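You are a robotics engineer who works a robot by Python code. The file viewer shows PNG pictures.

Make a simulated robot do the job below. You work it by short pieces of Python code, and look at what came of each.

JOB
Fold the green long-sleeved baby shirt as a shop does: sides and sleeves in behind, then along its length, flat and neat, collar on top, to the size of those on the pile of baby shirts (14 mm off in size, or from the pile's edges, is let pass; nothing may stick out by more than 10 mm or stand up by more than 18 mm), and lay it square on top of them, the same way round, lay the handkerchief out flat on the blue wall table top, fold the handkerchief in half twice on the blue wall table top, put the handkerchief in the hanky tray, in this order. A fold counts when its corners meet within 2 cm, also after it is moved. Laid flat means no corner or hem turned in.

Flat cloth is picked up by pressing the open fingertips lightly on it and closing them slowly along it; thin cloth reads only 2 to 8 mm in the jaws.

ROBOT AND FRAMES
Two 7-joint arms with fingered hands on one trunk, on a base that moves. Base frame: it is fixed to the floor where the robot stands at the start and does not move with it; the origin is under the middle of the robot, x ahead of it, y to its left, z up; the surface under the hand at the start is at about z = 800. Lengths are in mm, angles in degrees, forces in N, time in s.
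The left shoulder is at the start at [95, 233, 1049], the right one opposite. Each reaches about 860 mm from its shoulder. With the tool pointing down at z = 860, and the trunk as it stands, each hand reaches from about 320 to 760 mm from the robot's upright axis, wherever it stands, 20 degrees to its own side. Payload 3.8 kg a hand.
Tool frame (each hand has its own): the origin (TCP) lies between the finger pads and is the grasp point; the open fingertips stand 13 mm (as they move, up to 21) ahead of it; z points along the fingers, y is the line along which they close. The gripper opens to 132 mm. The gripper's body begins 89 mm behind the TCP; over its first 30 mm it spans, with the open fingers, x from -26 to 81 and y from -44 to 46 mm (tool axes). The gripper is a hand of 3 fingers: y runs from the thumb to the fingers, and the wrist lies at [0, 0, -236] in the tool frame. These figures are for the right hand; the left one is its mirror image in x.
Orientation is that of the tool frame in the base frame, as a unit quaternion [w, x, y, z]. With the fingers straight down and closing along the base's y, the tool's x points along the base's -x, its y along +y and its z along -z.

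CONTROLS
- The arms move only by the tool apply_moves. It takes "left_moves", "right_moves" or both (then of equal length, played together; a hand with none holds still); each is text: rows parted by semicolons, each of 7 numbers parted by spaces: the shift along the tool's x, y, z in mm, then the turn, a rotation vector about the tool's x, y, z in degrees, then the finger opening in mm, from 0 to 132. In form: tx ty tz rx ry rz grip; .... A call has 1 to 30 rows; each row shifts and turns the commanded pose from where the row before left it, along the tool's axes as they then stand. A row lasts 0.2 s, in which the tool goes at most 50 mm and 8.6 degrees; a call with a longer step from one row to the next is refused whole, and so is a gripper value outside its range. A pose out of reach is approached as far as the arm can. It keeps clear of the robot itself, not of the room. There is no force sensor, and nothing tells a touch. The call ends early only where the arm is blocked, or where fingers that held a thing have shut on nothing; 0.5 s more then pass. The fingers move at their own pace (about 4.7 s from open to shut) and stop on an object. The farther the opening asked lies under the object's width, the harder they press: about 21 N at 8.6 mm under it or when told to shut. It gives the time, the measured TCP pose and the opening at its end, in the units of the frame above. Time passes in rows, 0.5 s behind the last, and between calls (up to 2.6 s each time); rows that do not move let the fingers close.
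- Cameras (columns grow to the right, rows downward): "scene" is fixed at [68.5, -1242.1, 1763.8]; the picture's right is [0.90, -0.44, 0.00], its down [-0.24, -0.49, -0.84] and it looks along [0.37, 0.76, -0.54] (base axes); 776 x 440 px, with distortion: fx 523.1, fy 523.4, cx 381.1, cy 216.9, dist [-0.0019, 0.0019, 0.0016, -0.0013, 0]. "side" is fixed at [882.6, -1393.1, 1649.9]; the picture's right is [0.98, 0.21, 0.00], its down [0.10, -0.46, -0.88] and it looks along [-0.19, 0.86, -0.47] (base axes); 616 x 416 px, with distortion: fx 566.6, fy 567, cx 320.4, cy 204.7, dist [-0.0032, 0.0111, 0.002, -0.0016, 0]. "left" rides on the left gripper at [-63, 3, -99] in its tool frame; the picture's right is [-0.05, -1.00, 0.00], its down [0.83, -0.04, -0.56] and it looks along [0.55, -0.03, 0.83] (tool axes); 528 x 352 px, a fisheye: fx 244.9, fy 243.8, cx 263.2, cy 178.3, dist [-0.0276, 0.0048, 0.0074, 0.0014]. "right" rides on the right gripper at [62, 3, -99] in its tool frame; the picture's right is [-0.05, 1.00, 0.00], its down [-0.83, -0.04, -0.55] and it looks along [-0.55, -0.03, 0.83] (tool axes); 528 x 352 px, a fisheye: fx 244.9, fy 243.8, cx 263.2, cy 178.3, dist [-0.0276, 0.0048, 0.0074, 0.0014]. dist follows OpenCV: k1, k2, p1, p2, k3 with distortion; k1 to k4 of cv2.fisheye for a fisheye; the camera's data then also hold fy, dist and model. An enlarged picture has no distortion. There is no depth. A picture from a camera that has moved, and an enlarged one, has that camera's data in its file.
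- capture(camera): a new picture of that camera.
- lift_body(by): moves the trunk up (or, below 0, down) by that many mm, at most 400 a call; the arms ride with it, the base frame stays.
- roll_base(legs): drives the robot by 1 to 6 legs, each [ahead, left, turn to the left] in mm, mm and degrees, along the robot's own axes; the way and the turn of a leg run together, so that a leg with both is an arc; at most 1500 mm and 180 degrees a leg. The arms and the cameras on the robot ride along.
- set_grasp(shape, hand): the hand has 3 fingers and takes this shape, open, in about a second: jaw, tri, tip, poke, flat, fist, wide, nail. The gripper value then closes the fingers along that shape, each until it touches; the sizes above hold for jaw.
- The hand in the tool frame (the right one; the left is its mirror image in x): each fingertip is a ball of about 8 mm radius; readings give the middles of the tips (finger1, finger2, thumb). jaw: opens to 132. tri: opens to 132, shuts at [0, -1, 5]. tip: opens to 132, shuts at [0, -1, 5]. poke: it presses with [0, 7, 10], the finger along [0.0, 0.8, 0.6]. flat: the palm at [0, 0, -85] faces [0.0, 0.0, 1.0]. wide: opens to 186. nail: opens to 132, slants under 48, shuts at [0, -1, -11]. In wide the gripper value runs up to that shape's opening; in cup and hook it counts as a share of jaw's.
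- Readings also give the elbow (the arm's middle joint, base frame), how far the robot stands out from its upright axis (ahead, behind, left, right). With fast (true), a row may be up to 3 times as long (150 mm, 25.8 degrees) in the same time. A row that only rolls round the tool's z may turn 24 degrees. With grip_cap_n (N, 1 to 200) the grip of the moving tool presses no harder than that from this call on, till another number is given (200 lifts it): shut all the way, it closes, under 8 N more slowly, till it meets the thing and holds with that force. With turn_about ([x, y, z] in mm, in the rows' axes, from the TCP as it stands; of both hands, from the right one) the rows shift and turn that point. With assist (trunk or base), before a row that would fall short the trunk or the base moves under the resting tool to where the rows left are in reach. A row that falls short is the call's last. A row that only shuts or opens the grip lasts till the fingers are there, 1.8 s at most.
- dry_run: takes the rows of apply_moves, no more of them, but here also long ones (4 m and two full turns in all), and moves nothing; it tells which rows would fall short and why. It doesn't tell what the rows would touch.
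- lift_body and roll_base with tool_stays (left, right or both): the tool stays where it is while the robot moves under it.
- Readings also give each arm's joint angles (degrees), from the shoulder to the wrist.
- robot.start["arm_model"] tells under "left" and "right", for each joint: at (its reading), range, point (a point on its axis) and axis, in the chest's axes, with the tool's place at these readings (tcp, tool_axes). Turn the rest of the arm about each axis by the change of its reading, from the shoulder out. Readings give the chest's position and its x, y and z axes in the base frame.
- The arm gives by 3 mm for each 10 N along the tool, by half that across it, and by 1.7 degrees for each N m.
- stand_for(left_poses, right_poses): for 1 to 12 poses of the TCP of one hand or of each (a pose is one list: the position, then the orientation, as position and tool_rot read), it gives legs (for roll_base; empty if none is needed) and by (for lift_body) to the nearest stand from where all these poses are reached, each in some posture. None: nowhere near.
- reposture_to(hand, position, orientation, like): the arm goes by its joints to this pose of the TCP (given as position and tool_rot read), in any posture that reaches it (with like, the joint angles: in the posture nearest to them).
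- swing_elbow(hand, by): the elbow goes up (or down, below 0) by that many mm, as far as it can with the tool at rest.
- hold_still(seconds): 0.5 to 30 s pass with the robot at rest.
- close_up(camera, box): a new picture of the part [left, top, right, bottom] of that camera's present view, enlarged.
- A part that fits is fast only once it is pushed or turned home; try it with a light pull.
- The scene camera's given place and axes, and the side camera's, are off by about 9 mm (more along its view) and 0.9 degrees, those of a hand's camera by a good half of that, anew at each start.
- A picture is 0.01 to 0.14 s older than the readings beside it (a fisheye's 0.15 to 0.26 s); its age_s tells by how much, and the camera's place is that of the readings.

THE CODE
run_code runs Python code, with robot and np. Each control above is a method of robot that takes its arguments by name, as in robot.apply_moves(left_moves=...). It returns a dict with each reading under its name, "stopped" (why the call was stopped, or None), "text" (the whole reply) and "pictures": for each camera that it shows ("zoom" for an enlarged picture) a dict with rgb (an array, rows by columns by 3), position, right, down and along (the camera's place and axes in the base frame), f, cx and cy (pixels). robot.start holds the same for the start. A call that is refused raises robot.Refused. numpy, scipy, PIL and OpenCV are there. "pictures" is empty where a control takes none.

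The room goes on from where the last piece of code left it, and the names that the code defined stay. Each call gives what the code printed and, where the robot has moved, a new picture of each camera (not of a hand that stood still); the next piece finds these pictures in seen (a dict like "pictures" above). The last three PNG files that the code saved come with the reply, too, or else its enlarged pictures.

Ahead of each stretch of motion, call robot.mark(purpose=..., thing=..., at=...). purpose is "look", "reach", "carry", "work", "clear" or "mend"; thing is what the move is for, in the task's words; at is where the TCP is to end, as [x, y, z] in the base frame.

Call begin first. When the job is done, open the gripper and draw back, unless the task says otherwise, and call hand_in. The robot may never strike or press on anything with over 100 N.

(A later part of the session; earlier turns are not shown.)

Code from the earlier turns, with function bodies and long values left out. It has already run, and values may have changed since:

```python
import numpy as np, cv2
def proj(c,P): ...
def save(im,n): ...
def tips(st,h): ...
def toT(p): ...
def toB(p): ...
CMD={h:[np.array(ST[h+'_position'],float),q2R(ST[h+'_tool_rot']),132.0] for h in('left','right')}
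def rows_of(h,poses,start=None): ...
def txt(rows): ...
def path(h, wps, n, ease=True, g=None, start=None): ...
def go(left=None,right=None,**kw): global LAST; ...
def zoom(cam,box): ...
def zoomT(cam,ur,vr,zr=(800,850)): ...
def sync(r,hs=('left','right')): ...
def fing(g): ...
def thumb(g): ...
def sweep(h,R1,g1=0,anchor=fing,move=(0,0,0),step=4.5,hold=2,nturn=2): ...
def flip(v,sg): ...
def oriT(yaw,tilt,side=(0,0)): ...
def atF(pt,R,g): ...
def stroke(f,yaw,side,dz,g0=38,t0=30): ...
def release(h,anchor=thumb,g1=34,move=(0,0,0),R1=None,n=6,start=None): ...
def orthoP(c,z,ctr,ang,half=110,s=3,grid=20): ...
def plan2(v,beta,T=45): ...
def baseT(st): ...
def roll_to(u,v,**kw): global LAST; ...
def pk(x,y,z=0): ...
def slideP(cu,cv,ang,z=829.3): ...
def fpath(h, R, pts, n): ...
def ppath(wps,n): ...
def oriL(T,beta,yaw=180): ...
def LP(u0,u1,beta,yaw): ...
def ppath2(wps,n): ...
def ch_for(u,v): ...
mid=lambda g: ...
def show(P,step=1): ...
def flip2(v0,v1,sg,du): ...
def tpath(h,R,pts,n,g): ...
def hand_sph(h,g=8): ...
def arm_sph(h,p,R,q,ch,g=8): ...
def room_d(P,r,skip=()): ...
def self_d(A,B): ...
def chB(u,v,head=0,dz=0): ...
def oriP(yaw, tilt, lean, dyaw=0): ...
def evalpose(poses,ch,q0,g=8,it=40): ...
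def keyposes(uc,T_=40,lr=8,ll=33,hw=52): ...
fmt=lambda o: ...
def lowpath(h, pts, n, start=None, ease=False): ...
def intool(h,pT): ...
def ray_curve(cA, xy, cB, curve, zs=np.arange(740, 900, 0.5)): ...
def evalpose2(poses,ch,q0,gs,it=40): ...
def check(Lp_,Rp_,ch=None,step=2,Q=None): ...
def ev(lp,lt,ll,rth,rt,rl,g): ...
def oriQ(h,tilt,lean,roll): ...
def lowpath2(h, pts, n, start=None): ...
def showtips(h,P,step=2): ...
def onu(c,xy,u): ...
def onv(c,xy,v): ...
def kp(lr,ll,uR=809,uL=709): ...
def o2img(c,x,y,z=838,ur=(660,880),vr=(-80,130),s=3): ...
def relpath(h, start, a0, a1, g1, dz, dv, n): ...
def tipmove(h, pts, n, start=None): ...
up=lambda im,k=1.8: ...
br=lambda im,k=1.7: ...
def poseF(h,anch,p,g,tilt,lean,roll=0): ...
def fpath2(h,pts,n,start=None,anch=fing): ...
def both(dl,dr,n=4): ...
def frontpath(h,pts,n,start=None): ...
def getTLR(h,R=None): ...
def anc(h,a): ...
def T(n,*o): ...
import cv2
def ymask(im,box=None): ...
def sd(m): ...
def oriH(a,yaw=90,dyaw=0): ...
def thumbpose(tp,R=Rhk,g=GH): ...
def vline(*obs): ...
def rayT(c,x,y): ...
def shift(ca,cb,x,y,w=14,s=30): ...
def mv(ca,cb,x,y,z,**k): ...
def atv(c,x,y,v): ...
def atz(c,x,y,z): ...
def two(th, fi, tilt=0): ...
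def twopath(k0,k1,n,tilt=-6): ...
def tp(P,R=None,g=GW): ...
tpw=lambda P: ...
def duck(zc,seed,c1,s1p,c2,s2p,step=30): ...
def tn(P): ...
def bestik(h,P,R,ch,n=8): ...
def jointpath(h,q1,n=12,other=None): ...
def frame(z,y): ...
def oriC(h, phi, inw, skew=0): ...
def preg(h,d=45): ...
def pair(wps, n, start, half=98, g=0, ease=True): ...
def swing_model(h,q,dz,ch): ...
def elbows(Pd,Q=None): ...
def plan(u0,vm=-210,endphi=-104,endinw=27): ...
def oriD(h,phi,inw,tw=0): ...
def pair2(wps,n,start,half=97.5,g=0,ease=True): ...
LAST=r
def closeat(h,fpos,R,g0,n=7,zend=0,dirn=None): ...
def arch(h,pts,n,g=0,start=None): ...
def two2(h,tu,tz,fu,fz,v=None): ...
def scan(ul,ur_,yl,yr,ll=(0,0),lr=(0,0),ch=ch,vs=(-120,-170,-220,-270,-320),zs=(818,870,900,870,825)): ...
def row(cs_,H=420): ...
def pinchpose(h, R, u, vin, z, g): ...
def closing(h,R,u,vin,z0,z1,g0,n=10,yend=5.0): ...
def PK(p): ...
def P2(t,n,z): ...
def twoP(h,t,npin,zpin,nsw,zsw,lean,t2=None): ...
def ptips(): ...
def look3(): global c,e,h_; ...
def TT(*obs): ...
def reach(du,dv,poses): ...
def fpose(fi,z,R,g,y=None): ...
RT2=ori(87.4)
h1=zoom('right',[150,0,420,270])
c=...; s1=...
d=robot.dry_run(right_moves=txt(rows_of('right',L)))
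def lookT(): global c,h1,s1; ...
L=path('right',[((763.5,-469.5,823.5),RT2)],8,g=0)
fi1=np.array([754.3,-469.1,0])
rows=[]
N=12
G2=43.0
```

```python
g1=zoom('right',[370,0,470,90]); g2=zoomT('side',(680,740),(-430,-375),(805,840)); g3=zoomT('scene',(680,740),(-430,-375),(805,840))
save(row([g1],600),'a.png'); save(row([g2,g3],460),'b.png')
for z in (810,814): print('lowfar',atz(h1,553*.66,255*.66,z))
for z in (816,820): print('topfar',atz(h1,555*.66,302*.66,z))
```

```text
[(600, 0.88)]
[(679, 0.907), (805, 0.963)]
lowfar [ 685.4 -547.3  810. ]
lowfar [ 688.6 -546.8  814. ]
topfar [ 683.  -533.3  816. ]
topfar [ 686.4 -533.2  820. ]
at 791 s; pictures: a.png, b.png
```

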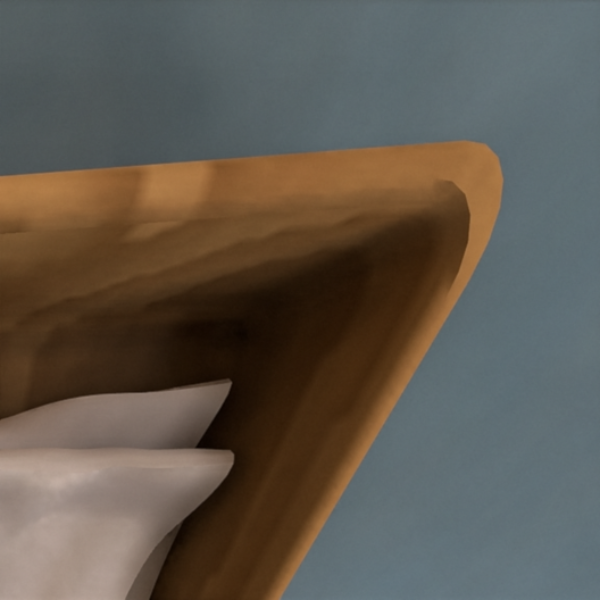

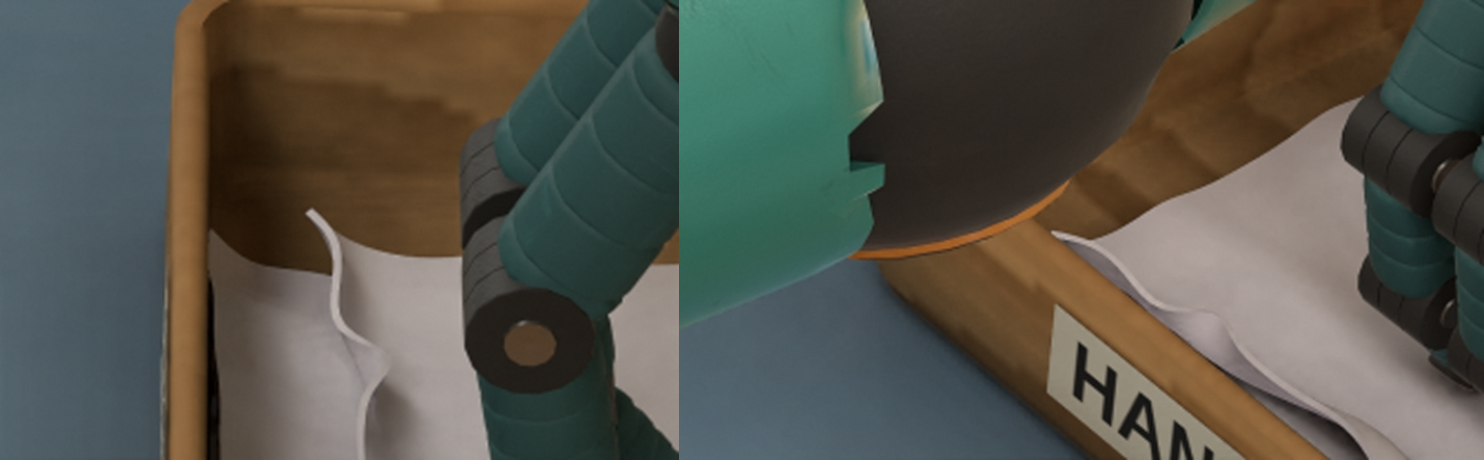

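```python
p,res=TT((g2,309*.907,211*.907),(g3,375*.963,233*.963)); print('A',p.round(1),res)
for z in (812,816,820): print('B',atz(g2,211*.907,230*.907,z))
p,res=TT((c,402*.869,276*.869),(h1,296*.66,459*.66)); print('dent',p.round(1),res)
p,res=TT((c,440*.869,143*.869),(h1,277*.66,570*.66)); print('spine near',p.round(1),res)
p,res=TT((s1,(1293-709)*.923,297*.923),(h1,240*.66,332*.66)); print('spine far',p.round(1),res)
g4=zoomT('side',(740,830),(-500,-440),(805,840)); g5=zoomT('scene',(740,830),(-500,-440),(805,840)); save(row([g4,g5],460),'b.png')
```

```text
A [ 705.7 -398.6  822.8] [0.1, 0.1]
B [ 692.5 -389.   812. ]
B [ 692.1 -394.4  816. ]
B [ 691.7 -399.8  820. ]
dent [ 787.6 -478.8  816.5] [0.5, 0.5]
spine near [ 821.9 -345.1  780.9] [1.1, 1.1]
spine far [ 803.8 -535.7  812.2] [0.3, 0.3]
[(679, 0.907), (805, 0.963)]
at 791 s; pictures: b.png
```

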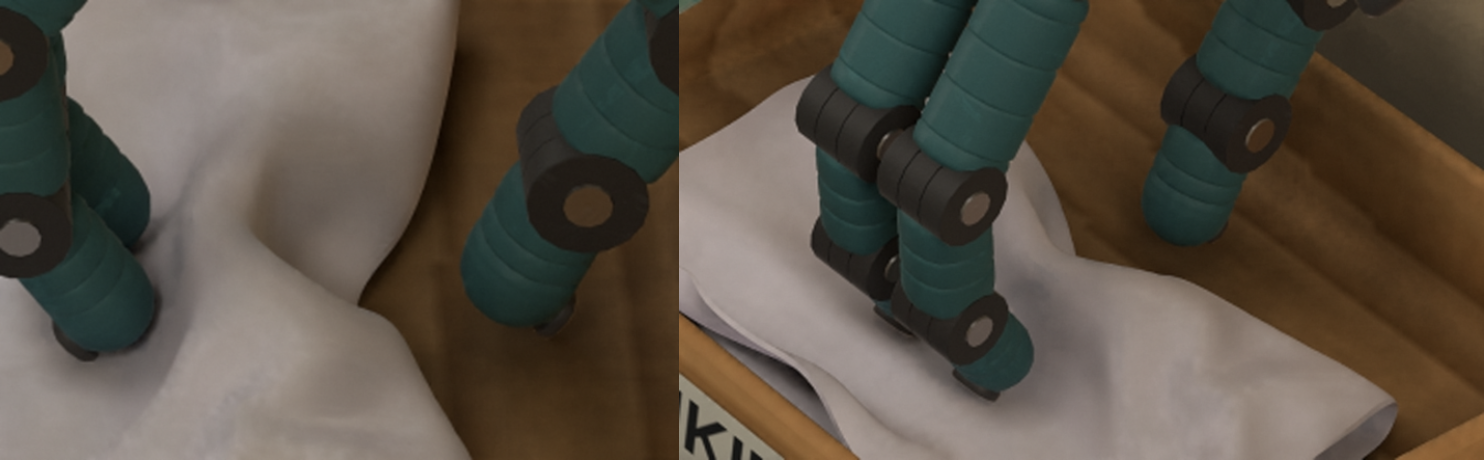

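```python
dT=np.array([np.cos(np.radians(2.6)),-np.sin(np.radians(2.6)),0])
def tp(fu,fz,tu,tz,v=-469.5):
    f_=np.array([fu,v,fz+0.8]); t_=np.array([tu,v-(tu-fu)*np.tan(np.radians(2.6)),tz]); return two(t_,f_,0)
seq=[(754,823,814.5,823.5),(753,830,814,830),(752,835,809,836),(751,838,804,839),(750,839,799,840),(749,839,794,840),(748,839,789,840),(748,838,785,839),(748,835,781.5,836),(748,830,781.5,830),(748,824,781.5,824),(748,820,781.5,819.5),(748,818.6,781.5,817.8),(748,818.6,781.5,817.6)]
for a_ in np.linspace(1/8,1,8): seq.append((748+8*a_,818.8,781.5+34*a_,817.6))
rows=[tp(*s_) for s_ in seq]; print([round(x[2]) for x in rows])
robot.mark(purpose='work',thing='handkerchief',at=[float(x) for x in rows[-1][0]])
r=go(right=rows,grip_cap_n=14); print([toT(p).round(1) for p in tips(LAST,'right')]); lookT()
```

```text
[43, 44, 40, 36, 32, 28, 24, 20, 16, 16, 16, 16, 16, 16, 20, 23, 26, 29, 33, 36, 39, 42]
t 796.3
right T [ 784.8 -470.2  825.7] err [-0.7  0.6  2.9] rot err 0.2 w 44.2 tips [[12.3, 27.6, 5.1], [-11.6, 27.0, 4.2], [-0.3, -33.7, 4.1]] tipz [821.4 822.4 820.6] q [122.9, 40.9, -95.5, 35.8, -69.9, 87.1, 21.4]
[array([ 756.6, -481.3,  821.4]), array([ 758.3, -457.4,  822.4]), array([ 818.4, -471.4,  820.6])]
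[(709, 0.869), (840, 0.923)]
[(800, 0.66)]
at 796 s; pictures: scene, side, a.png, b.png
```

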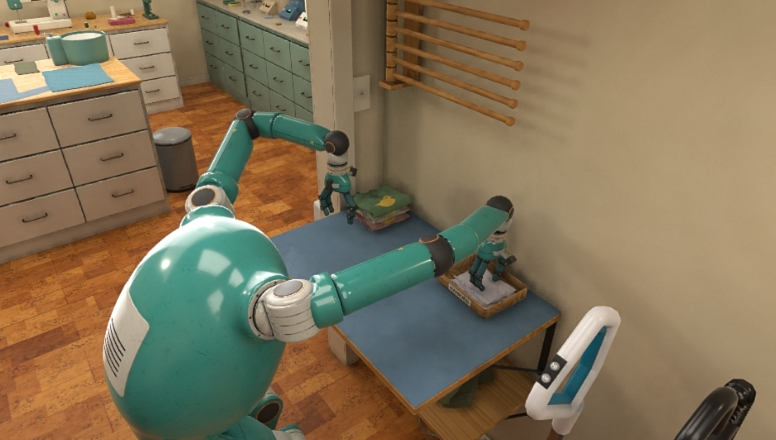

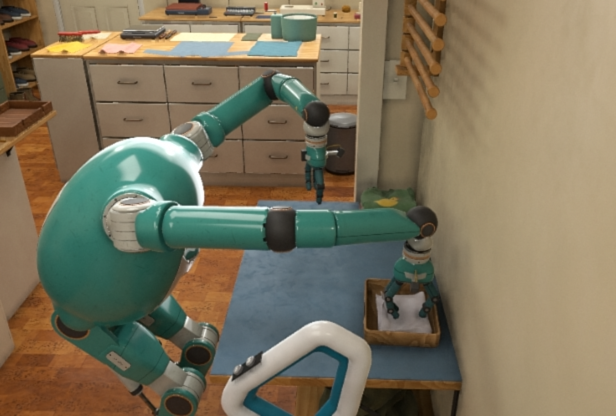

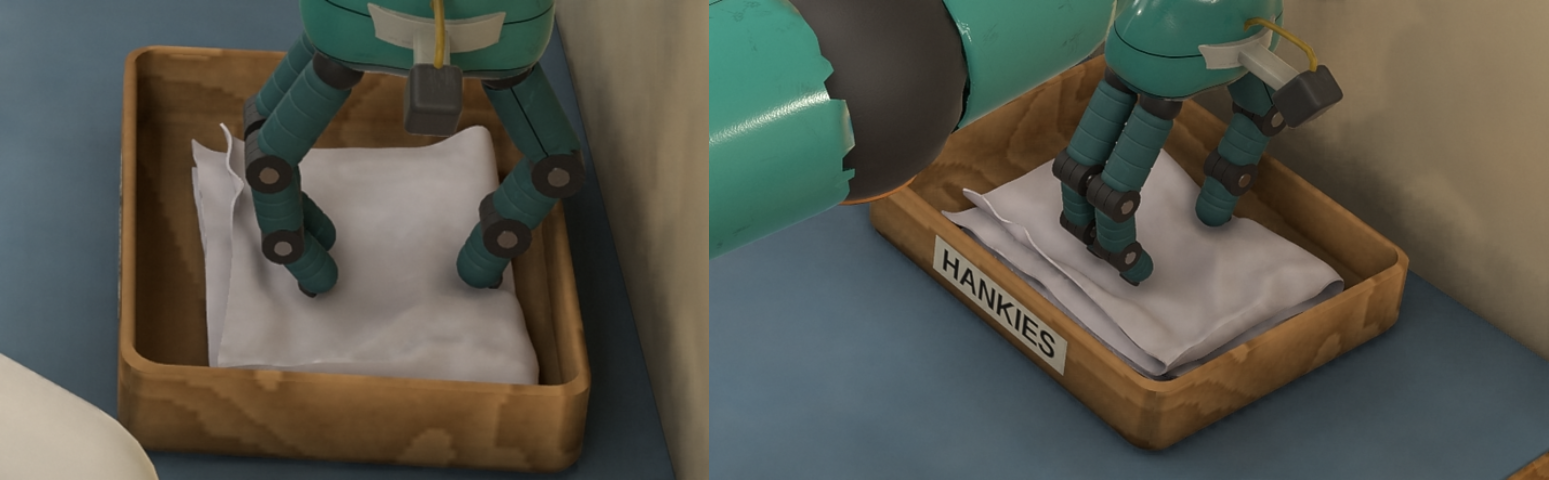

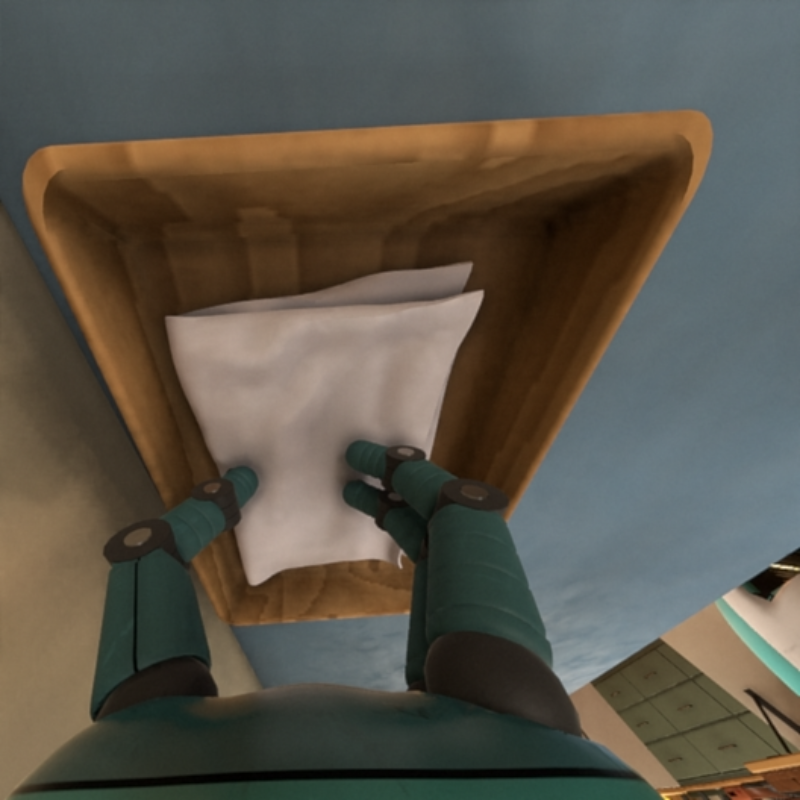

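```python
pr=toT(CMD['right'][0]); Rr=CMD['right'][1]
L=path('right',[(pr+[-1,0,22],Rr),(pr+[-22,0,62],RT2)],9,g=CMD['right'][2])
robot.mark(purpose='clear',thing='handkerchief',at=[float(x) for x in L[-1][0]])
r=go(right=L,grip_cap_n=14); lookT()
g2=zoomT('side',(695,750),(-425,-380),(805,835)); g3=zoomT('scene',(695,750),(-425,-380),(805,835)); g4=zoomT('right',(695,750),(-425,-380),(805,835))
save(row([g2,g3,g4],420),'c.png')
```

```text
STOPPED stopped in row 4 (right hand): the held thing left the tool; the commanded pose is now the measured one
time: 797.4
left_position: [555.9, 32.6, 925.3]
left_tool_rot: [-0.002, -0.218, 0.976, 0.0]
left_gripper_width: 68.4
left_shape: jaw
left_fingertips: [[-12.0, 41.5, 4.3], [11.3, 42.3, 4.3], [0.2, -43.0, 3.6]]
left_joint angles: [136.9, 77.9, -89.1, 115.6, -68.3, 87.5, -8.8]
left_elbow: [368.0, 264.1, 1165.0]
right_position: [856.7, -318.2, 843.2]
right_tool_rot: [0.013, 0.755, -0.656, -0.011]
right_gripper_width: 41.8
right_shape: jaw
right_fingertips: [[11.5, 29.2, 6.0], [-12.3, 29.2, 4.8], [-0.2, -30.0, 3.8]]
right_joint angles: [124.5, 41.6, -95.3, 36.4, -69.9, 88.8, 21.8]
right_elbow: [591.9, -441.1, 1085.1]
right joints allow a turn about the tool's z of: [150.0, -190.0]
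trunk travel left (down, up): [-337.0, 145.0]
robot x, y, heading: [134.9, -232.2, 9.5]
stands out: [760.0, 280.0, 520.0, 360.0]
chest position: [186.1, -220.0, 1036.0]
chest axes: [[0.8533, 0.1419, -0.5017], [-0.164, 0.9865, 0.0001], [0.495, 0.0822, 0.865]]
stopped in row 4 (right hand): the held thing left the tool; the commanded pose is now the measured one
t 797.4
right T [ 783.5 -470.5  843.2] err [ 19.9   0.4 -41.6] rot err 2.0 w 41.8 tips [[11.5, 29.2, 6.0], [-12.3, 29.2, 4.8], [-0.2, -30.0, 3.8]] tipz [838.2 839.4 838.4] q [124.5, 41.6, -95.3, 36.4, -69.9, 88.8, 21.8]
[(709, 0.869), (840, 0.923)]
[(800, 0.66)]
[(620, 0.993), (735, 1.055), (420, 1.257)]
at 797 s; pictures: scene, right, side, a.png, b.png, c.png
```

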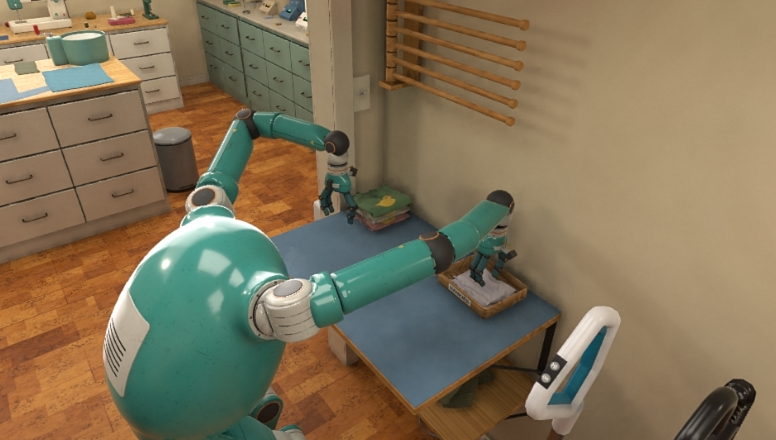

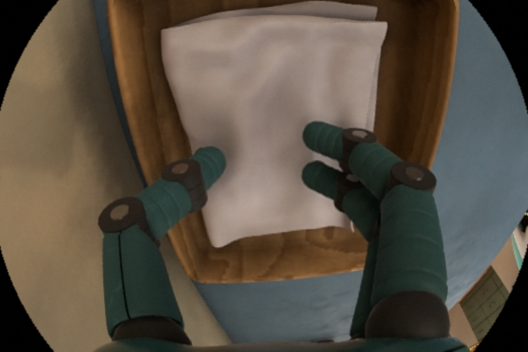

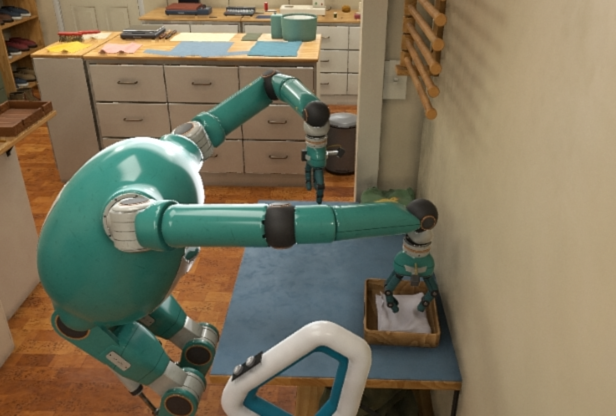

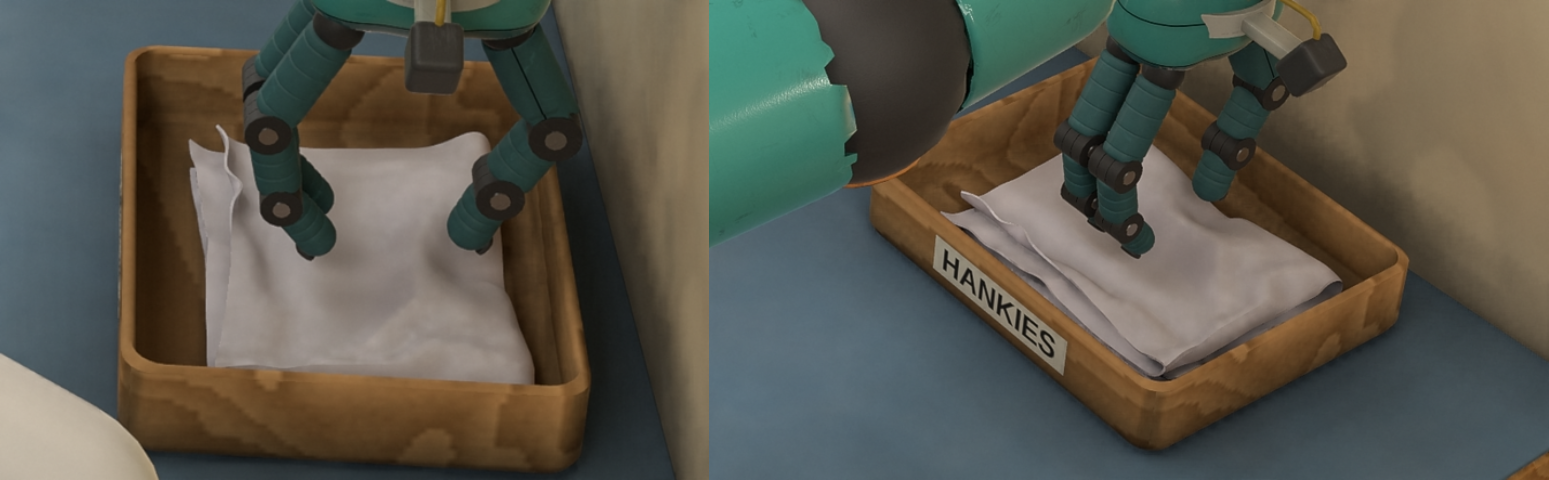

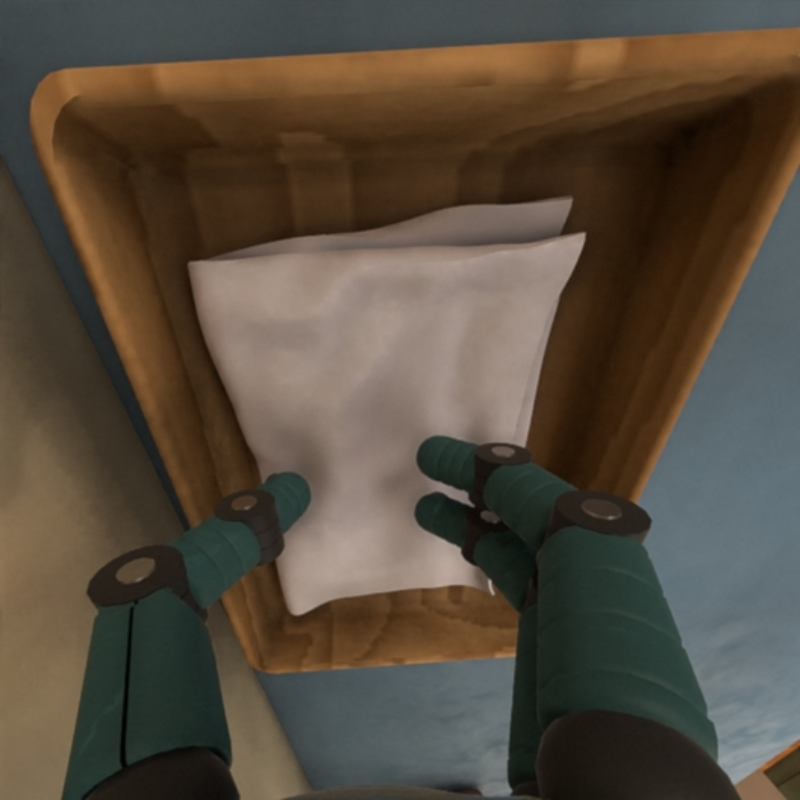

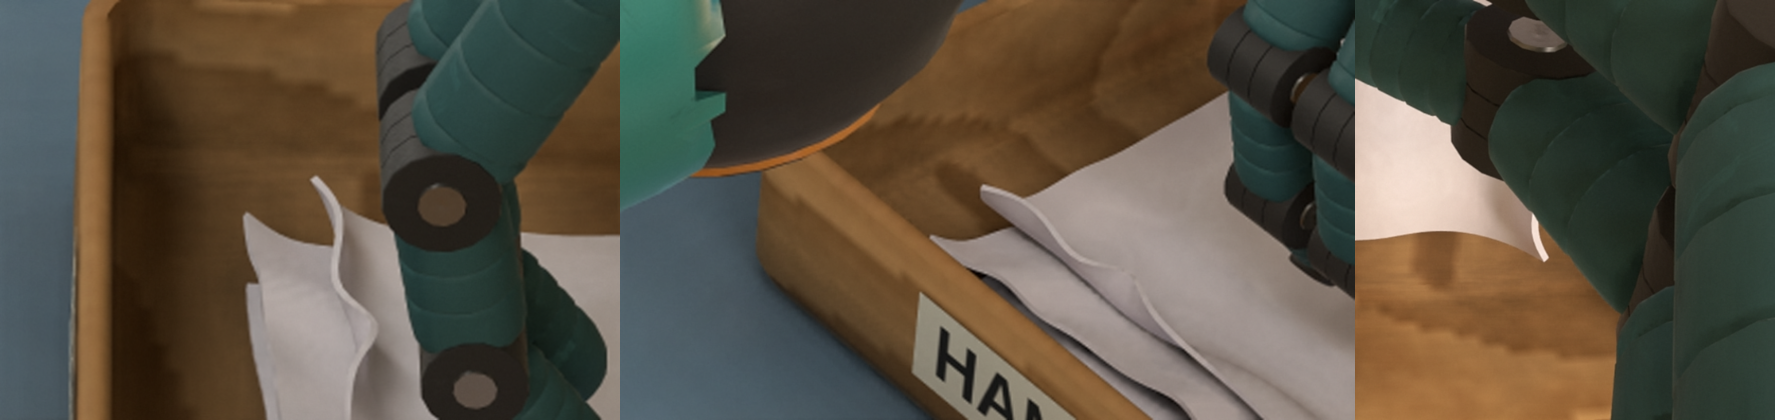

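```python
sync(LAST)
pts={}
for nm,obs in (('A',[(g2,314*.993,178*.993),(g3,364*1.055,186*1.055)]),('A3',[(g2,314*.993,178*.993),(g3,364*1.055,186*1.055),(g4,191*1.257,260*1.257)]),('B',[(g2,245*.993,213*.993),(g3,311*1.055,236*1.055)])):
    p,res=TT(*obs); pts[nm]=p; print(nm,p.round(1),res)
pts["A'"]=np.array(atz(g2,247*.993,285*.993,808.6)); print(pts["A'"])
pts['lowfar']=np.array(atz(h1,571*.66,198*.66,814)); pts['topfar']=np.array(atz(h1,585*.66,234*.66,820)); print(pts['lowfar'],pts['topfar'])
for i,j in (('A','B'),('A',"A'"),('B',"A'"),('topfar','lowfar')): print(i,j,round(np.linalg.norm(pts[i]-pts[j]),1))
g5=zoomT('scene',(690,750),(-560,-510),(805,835)); save(row([g5],500),'a.png')
```

```text
A [ 722.9 -398.6  824.8] [0.1, 0.1]
A3 [ 722.3 -398.4  826.9] [1.8, 1.7, 3.4]
B [ 712.6 -395.5  815.3] [0.2, 0.2]
[ 712.8 -405.1  808.6]
[ 712.7 -548.2  814. ] [ 709.6 -539.   820. ]
A B 14.3
A A' 20.2
B A' 11.7
topfar lowfar 11.4
[(875, 0.886)]
at 797 s; pictures: a.png
```

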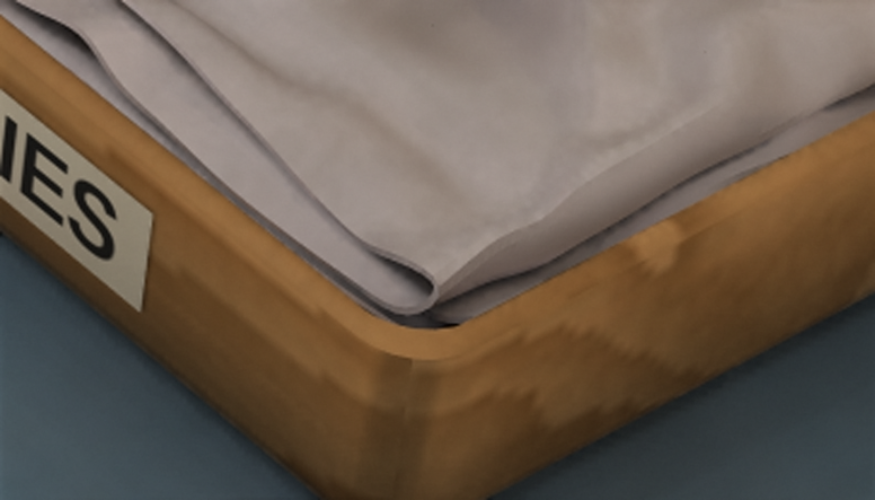

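```python
tp_=[toT(p) for p in tips(LAST,'right')]; print(np.round(tp_,1))
g6=zoomT('side',(735,835),(-490,-450),(825,860)); im=g6['rgb'].copy()
uv=proj(g6,np.array([toB(p) for p in tp_]))
for x,y in uv: cv2.circle(im,(int(x),int(y)),3,(255,255,0),-1)
g7=zoomT('scene',(735,835),(-490,-450),(825,860)); im2=g7['rgb'].copy()
for x,y in proj(g7,np.array([toB(p) for p in tp_])): cv2.circle(im2,(int(x),int(y)),3,(255,255,0),-1)
save(im,'a.png'); save(im2,'b.png'); print(np.round(hand_sph('right',70)[:3],1))
```

```text
[[ 753.6 -480.7  838.2]
 [ 754.7 -456.9  839.4]
 [ 813.3 -471.6  838.4]]
[[ 12.   43.5   5.    8. ]
 [ 12.   52.5 -13.4  10. ]
 [ 12.   61.3 -42.   11. ]]
at 797 s; pictures: a.png, b.png
```

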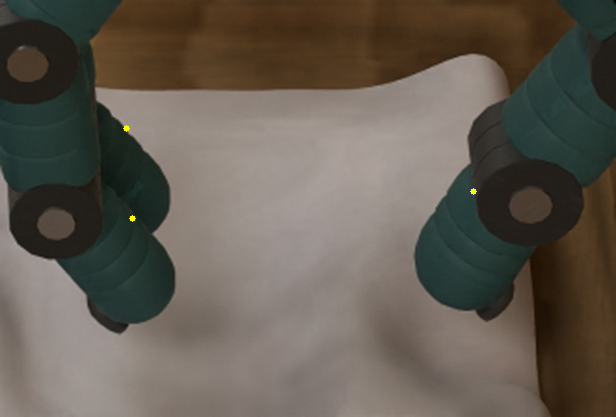

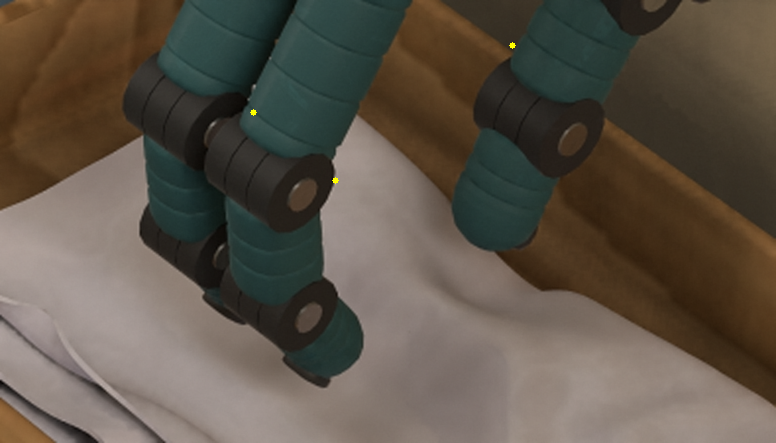

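```python
print(TT((g6,135,283),(g7,325,340))); print(TT((g6,457,268),(g7,494,210)))
```

```text
(array([ 754.6, -482. ,  835.7]), [0.3, 0.3])
(array([ 811.3, -473.7,  835. ]), [0.4, 0.4])
at 797 s; pictures: none, as the robot has not moved
```

```python
s0=tp(746,822,811,820,v=-413.5)
L=path('right',[(toT(s0[0])+[1,-22,19],s0[1]),(toT(s0[0])+[0,-3,13],s0[1]),(toT(s0[0]),s0[1])],10,g=np.r_[np.linspace(44,s0[2],3),[s0[2]]*7])
L+=[tp(745,821.3,811,818.6,v=-413.5)]
for fu,fz in zip(np.linspace(741,717,7),[821,820.8,820.5,820.2,819.7,819.2,818.6]): L.append(tp(fu,fz,811,818.4,v=-413.5))
L+=[tp(717,817.2,811,818.4,v=-413.5)]*4
d=robot.dry_run(right_moves=txt(rows_of('right',L))); print(d['text'][:60])
if 'every row' in d['text']:
    robot.mark(purpose='work',thing='handkerchief',at=[float(x) for x in L[-1][0]])
    r=go(right=L,grip_cap_n=14); print([toT(p).round(1) for p in tips(LAST,'right')])
    if r['stopped']: sync(LAST)
    lookT()
    g2=zoomT('side',(685,750),(-425,-380),(805,835)); g3=zoomT('scene',(685,750),(-425,-380),(805,835)); save(row([g2,g3],440),'c.png')
```

```text
every row is in reach
right fingertips at the last pose, as 
t 802.1
right T [ 763.5 -415.4  824.1] err [-0.2  0.3  1.7] rot err 0.6 w 77.0 tips [[12.1, 45.6, 5.6], [-11.6, 45.4, 5.5], [0.0, -48.1, 3.7]] tipz [817.9 818.  821. ] q [124.9, 44.1, -95.3, 53.8, -72.2, 81.6, 36.0]
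[array([ 717.4, -425.3,  817.9]), array([ 718.8, -401.6,  818. ]), array([ 811.6, -417.7,  821. ])]
[(709, 0.869), (840, 0.923)]
[(800, 0.66)]
[(649, 0.948), (770, 1.007)]
at 802 s; pictures: scene, right, side, a.png, b.png, c.png
```

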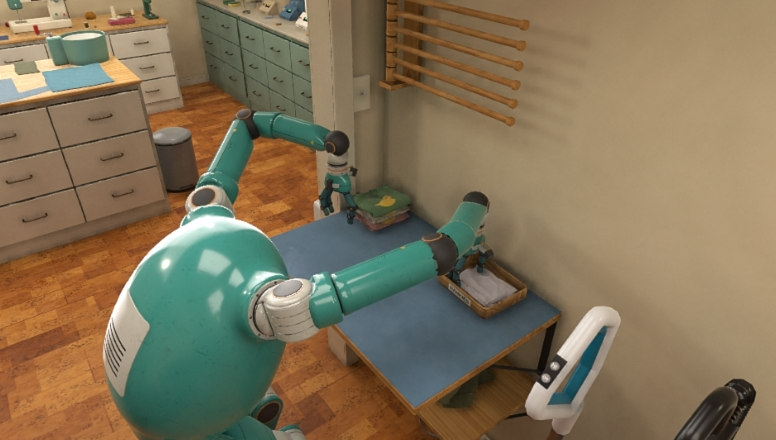

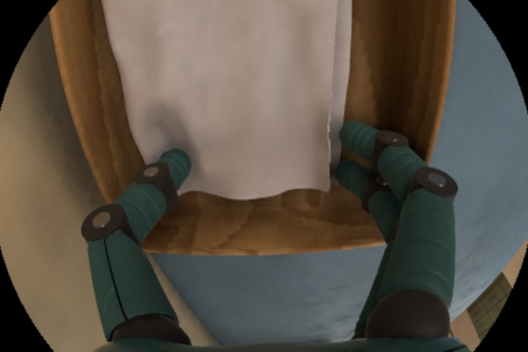

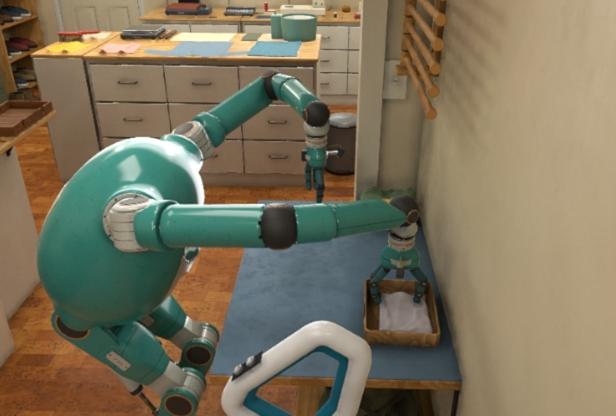

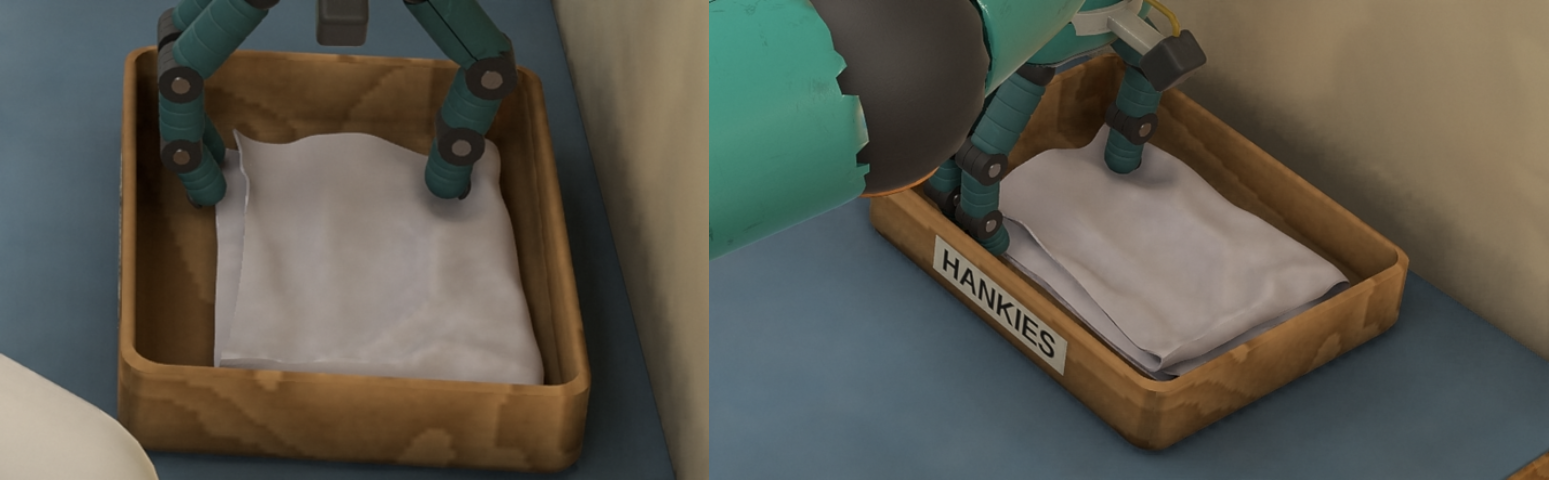

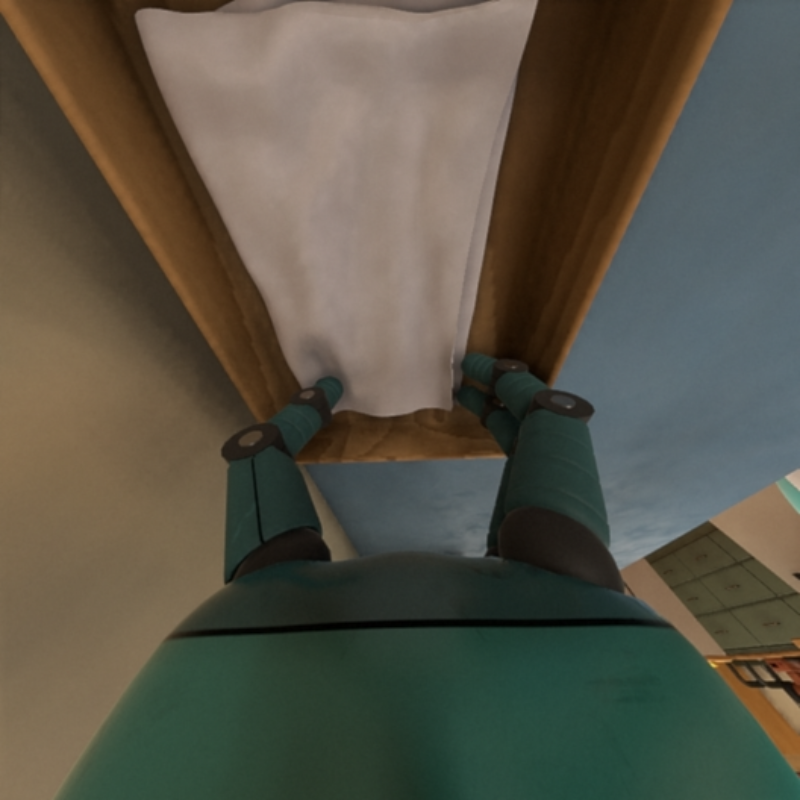

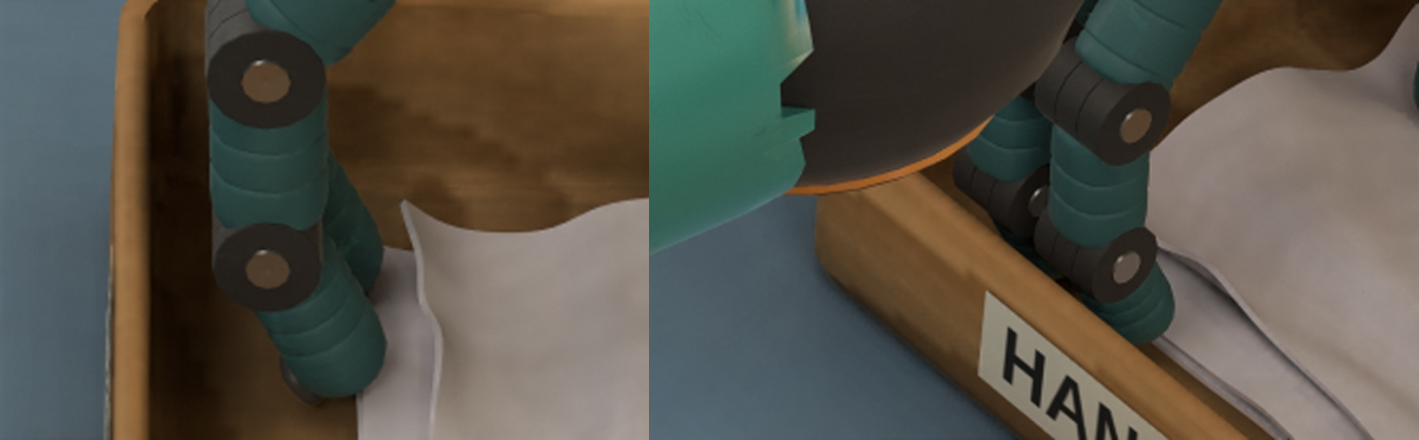

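```python
g4=zoom('right',[290,130,370,210]); save(row([g4],600),'a.png')
g8=zoomT('side',(700,840),(-430,-380),(805,840)); save(row([g8],600),'b.png')
```

```text
[(600, 0.88)]
[(886, 0.695)]
at 802 s; pictures: a.png, b.png
```

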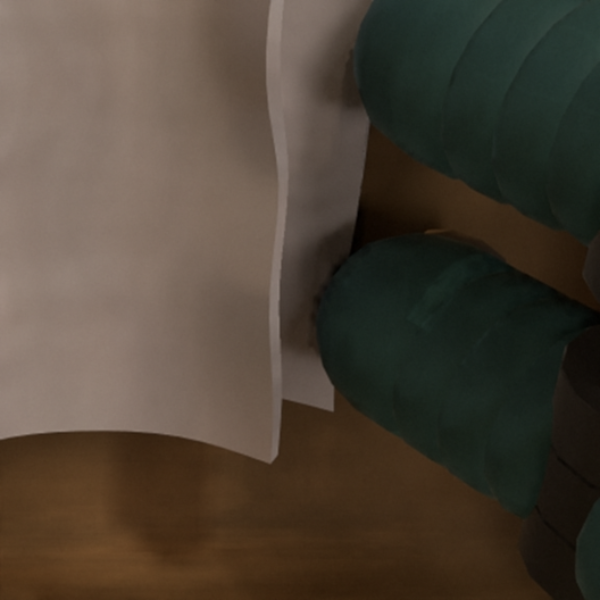

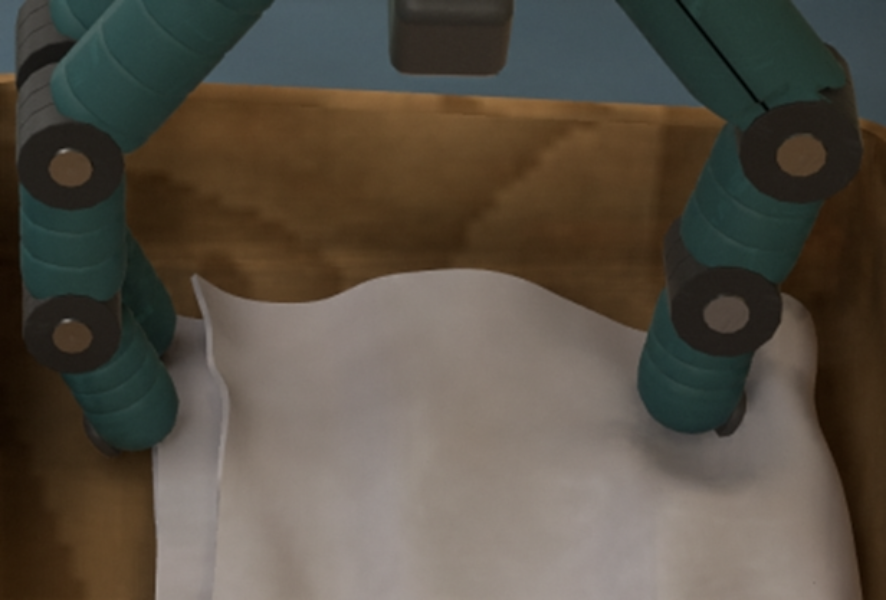

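```python
print(TT((g8,194*.695,275*.695),(g4,274*.88,461*.88)))
for v_ in (-396,-398,-400): print(v_,atv(g8,194*.695,275*.695,v_),atv(g4,274*.88,461*.88,v_))
print('B',[atz(g4,333*.88,409*.88,z) for z in (809,812)])
print('A base',[atz(g8,290*.695,303*.695,z) for z in (813,815)],'arch',[atv(g8,460*.695,268*.695,v_) for v_ in (-395,-400)])
print('hem',atz(g8,157*.695,560*.695,810))
```

```text
(array([ 729.4, -390.2,  817.6]), [1.4, 1.4])
-396 [ 729.7 -396.   820.6] [ 730.6 -396.   826.4]
-398 [ 729.5 -398.   822. ] [ 731.2 -398.   828.9]
-400 [ 729.3 -400.   823.5] [ 731.9 -400.   831.3]
B [array([ 721.2, -387.4,  809. ]), array([ 722.1, -389.7,  812. ])]
A base [array([ 746.6, -393. ,  813. ]), array([ 746.3, -395.7,  815. ])] arch [array([ 774.5, -395. ,  822.7]), array([ 773.8, -400. ,  826.3])]
hem [ 720.2 -459.3  810. ]
at 802 s; pictures: none, as the robot has not moved
```

```python
pr=toT(CMD['right'][0]); Rr=CMD['right'][1]
L=path('right',[(pr+[0,0,25],Rr),(pr+[-6,0,58],RT2)],9,g=80)
robot.mark(purpose='clear',thing='handkerchief',at=[float(x) for x in L[-1][0]])
r=go(right=L,grip_cap_n=14)
if r['stopped']: sync(LAST)
lookT()
g2=zoomT('side',(700,755),(-425,-380),(805,835)); g3=zoomT('scene',(700,755),(-425,-380),(805,835)); g4=zoomT('right',(700,755),(-425,-380),(805,835))
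save(row([g2,g3,g4],420),'c.png')
```

```text
t 804.6
right T [ 757.7 -415.1  880.9] err [0.1 0.5 0.5] rot err 0.5 w 79.2 tips [[12.3, 47.9, 5.1], [-11.5, 47.6, 4.6], [0.3, -47.9, 4.0]] tipz [875.4 876.  877.3] q [129.6, 45.6, -93.9, 53.9, -70.9, 87.5, 36.1]
[(709, 0.869), (840, 0.923)]
[(800, 0.66)]
[(620, 0.993), (735, 1.055), (420, 1.257)]
at 805 s; pictures: scene, right, side, a.png, b.png, c.png
```

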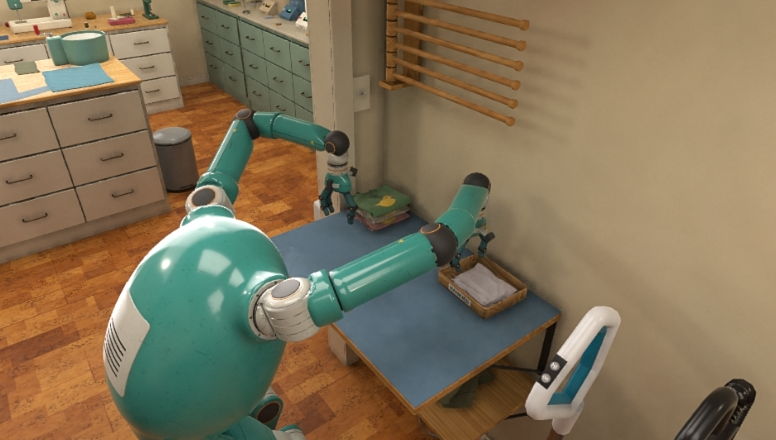

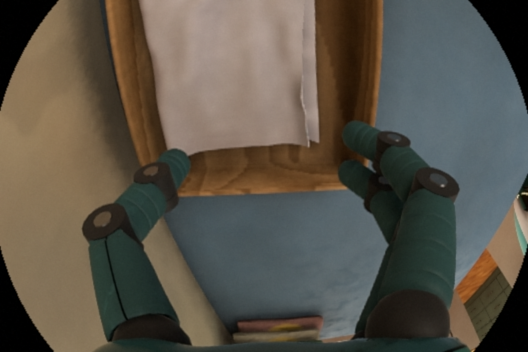

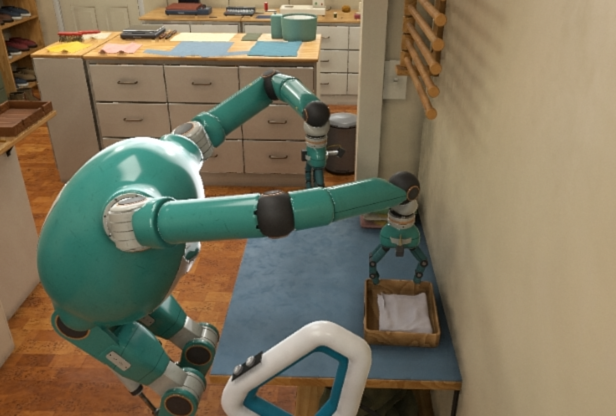

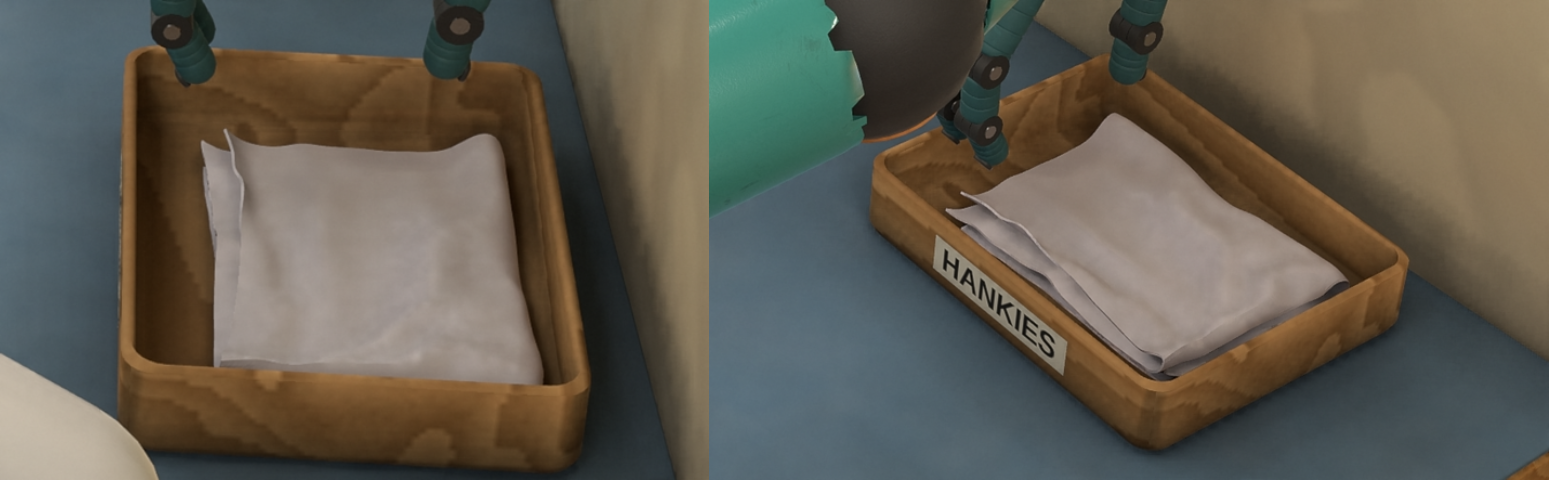

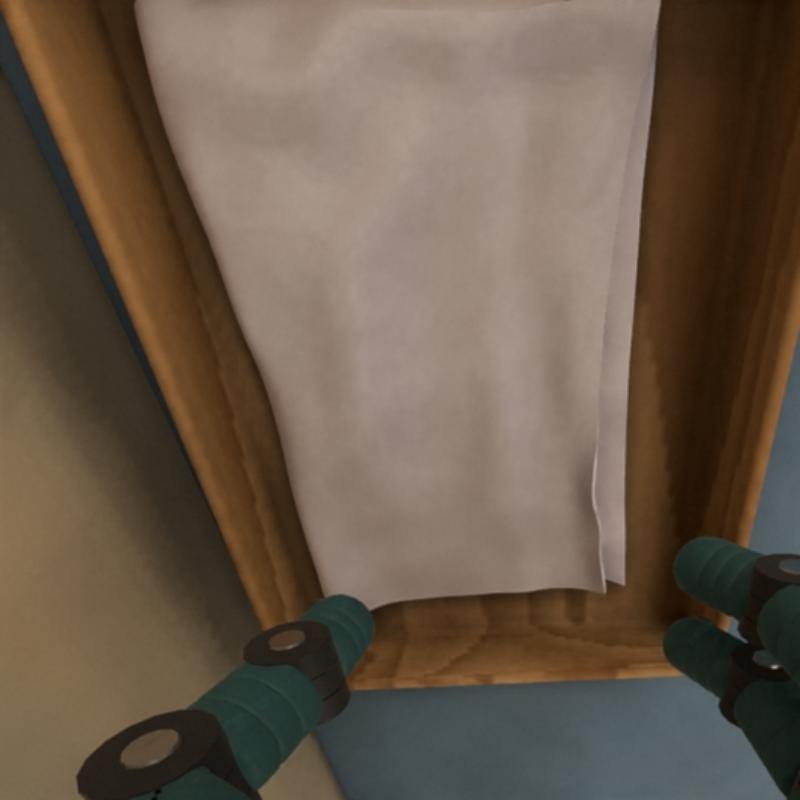

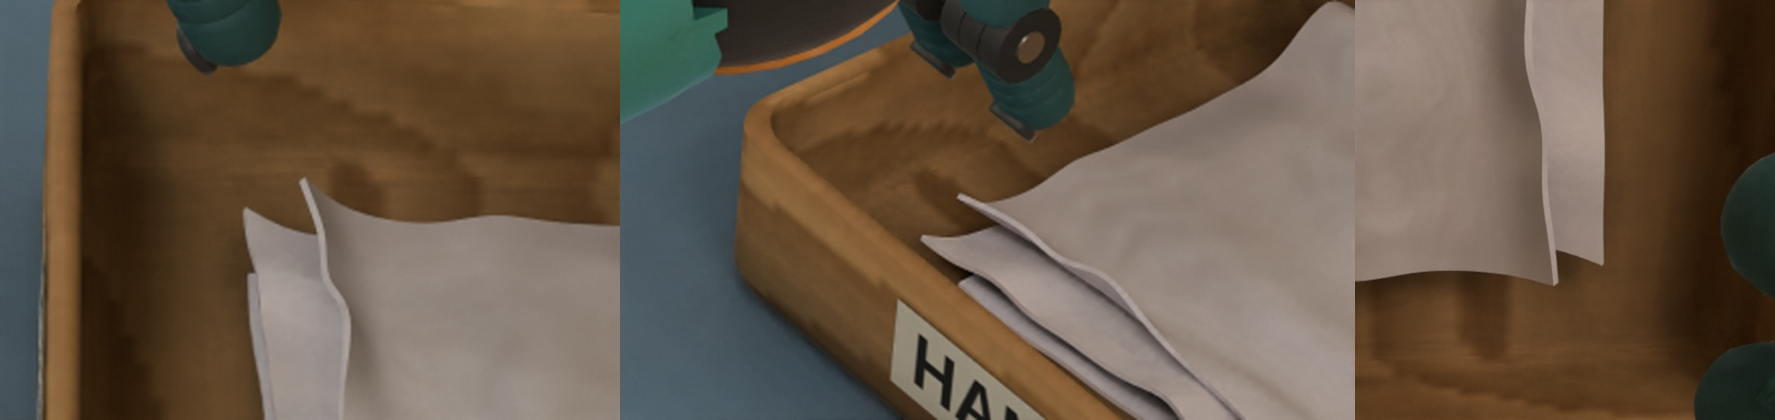

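```python
pts={}
for nm,obs in (('A',[(g2,303*.993,180*.993),(g3,339*1.055,196*1.055)]),('B',[(g2,245*.993,209*.993),(g3,301*1.055,238*1.055)]),("A'",[(g2,249*.993,275*.993),(g3,339*1.055,286*1.055)])):
    p,res=TT(*obs); pts[nm]=p; print(nm,p.round(1),res)
for i,j in (('A','B'),('A',"A'"),('B',"A'")): print(i,j,round(np.linalg.norm(pts[i]-pts[j]),1))
g9=zoomT('side',(712,732),(-410,-392),(806,826)); g10=zoomT('scene',(712,732),(-410,-392),(806,826)); save(row([g9,g10],440),'a.png')
g5=zoomT('scene',(700,750),(-560,-520),(805,830)); save(row([g5],440),'b.png')
```

```text
A [ 726.6 -394.3  819.7] [0.2, 0.2]
B [ 717.7 -393.6  813.2] [0.3, 0.3]
A' [ 718.  -404.7  808.4] [0.4, 0.4]
A B 11.0
A A' 17.6
B A' 12.1
[(649, 0.948), (770, 1.007)]
[(770, 1.007)]
at 805 s; pictures: a.png, b.png
```

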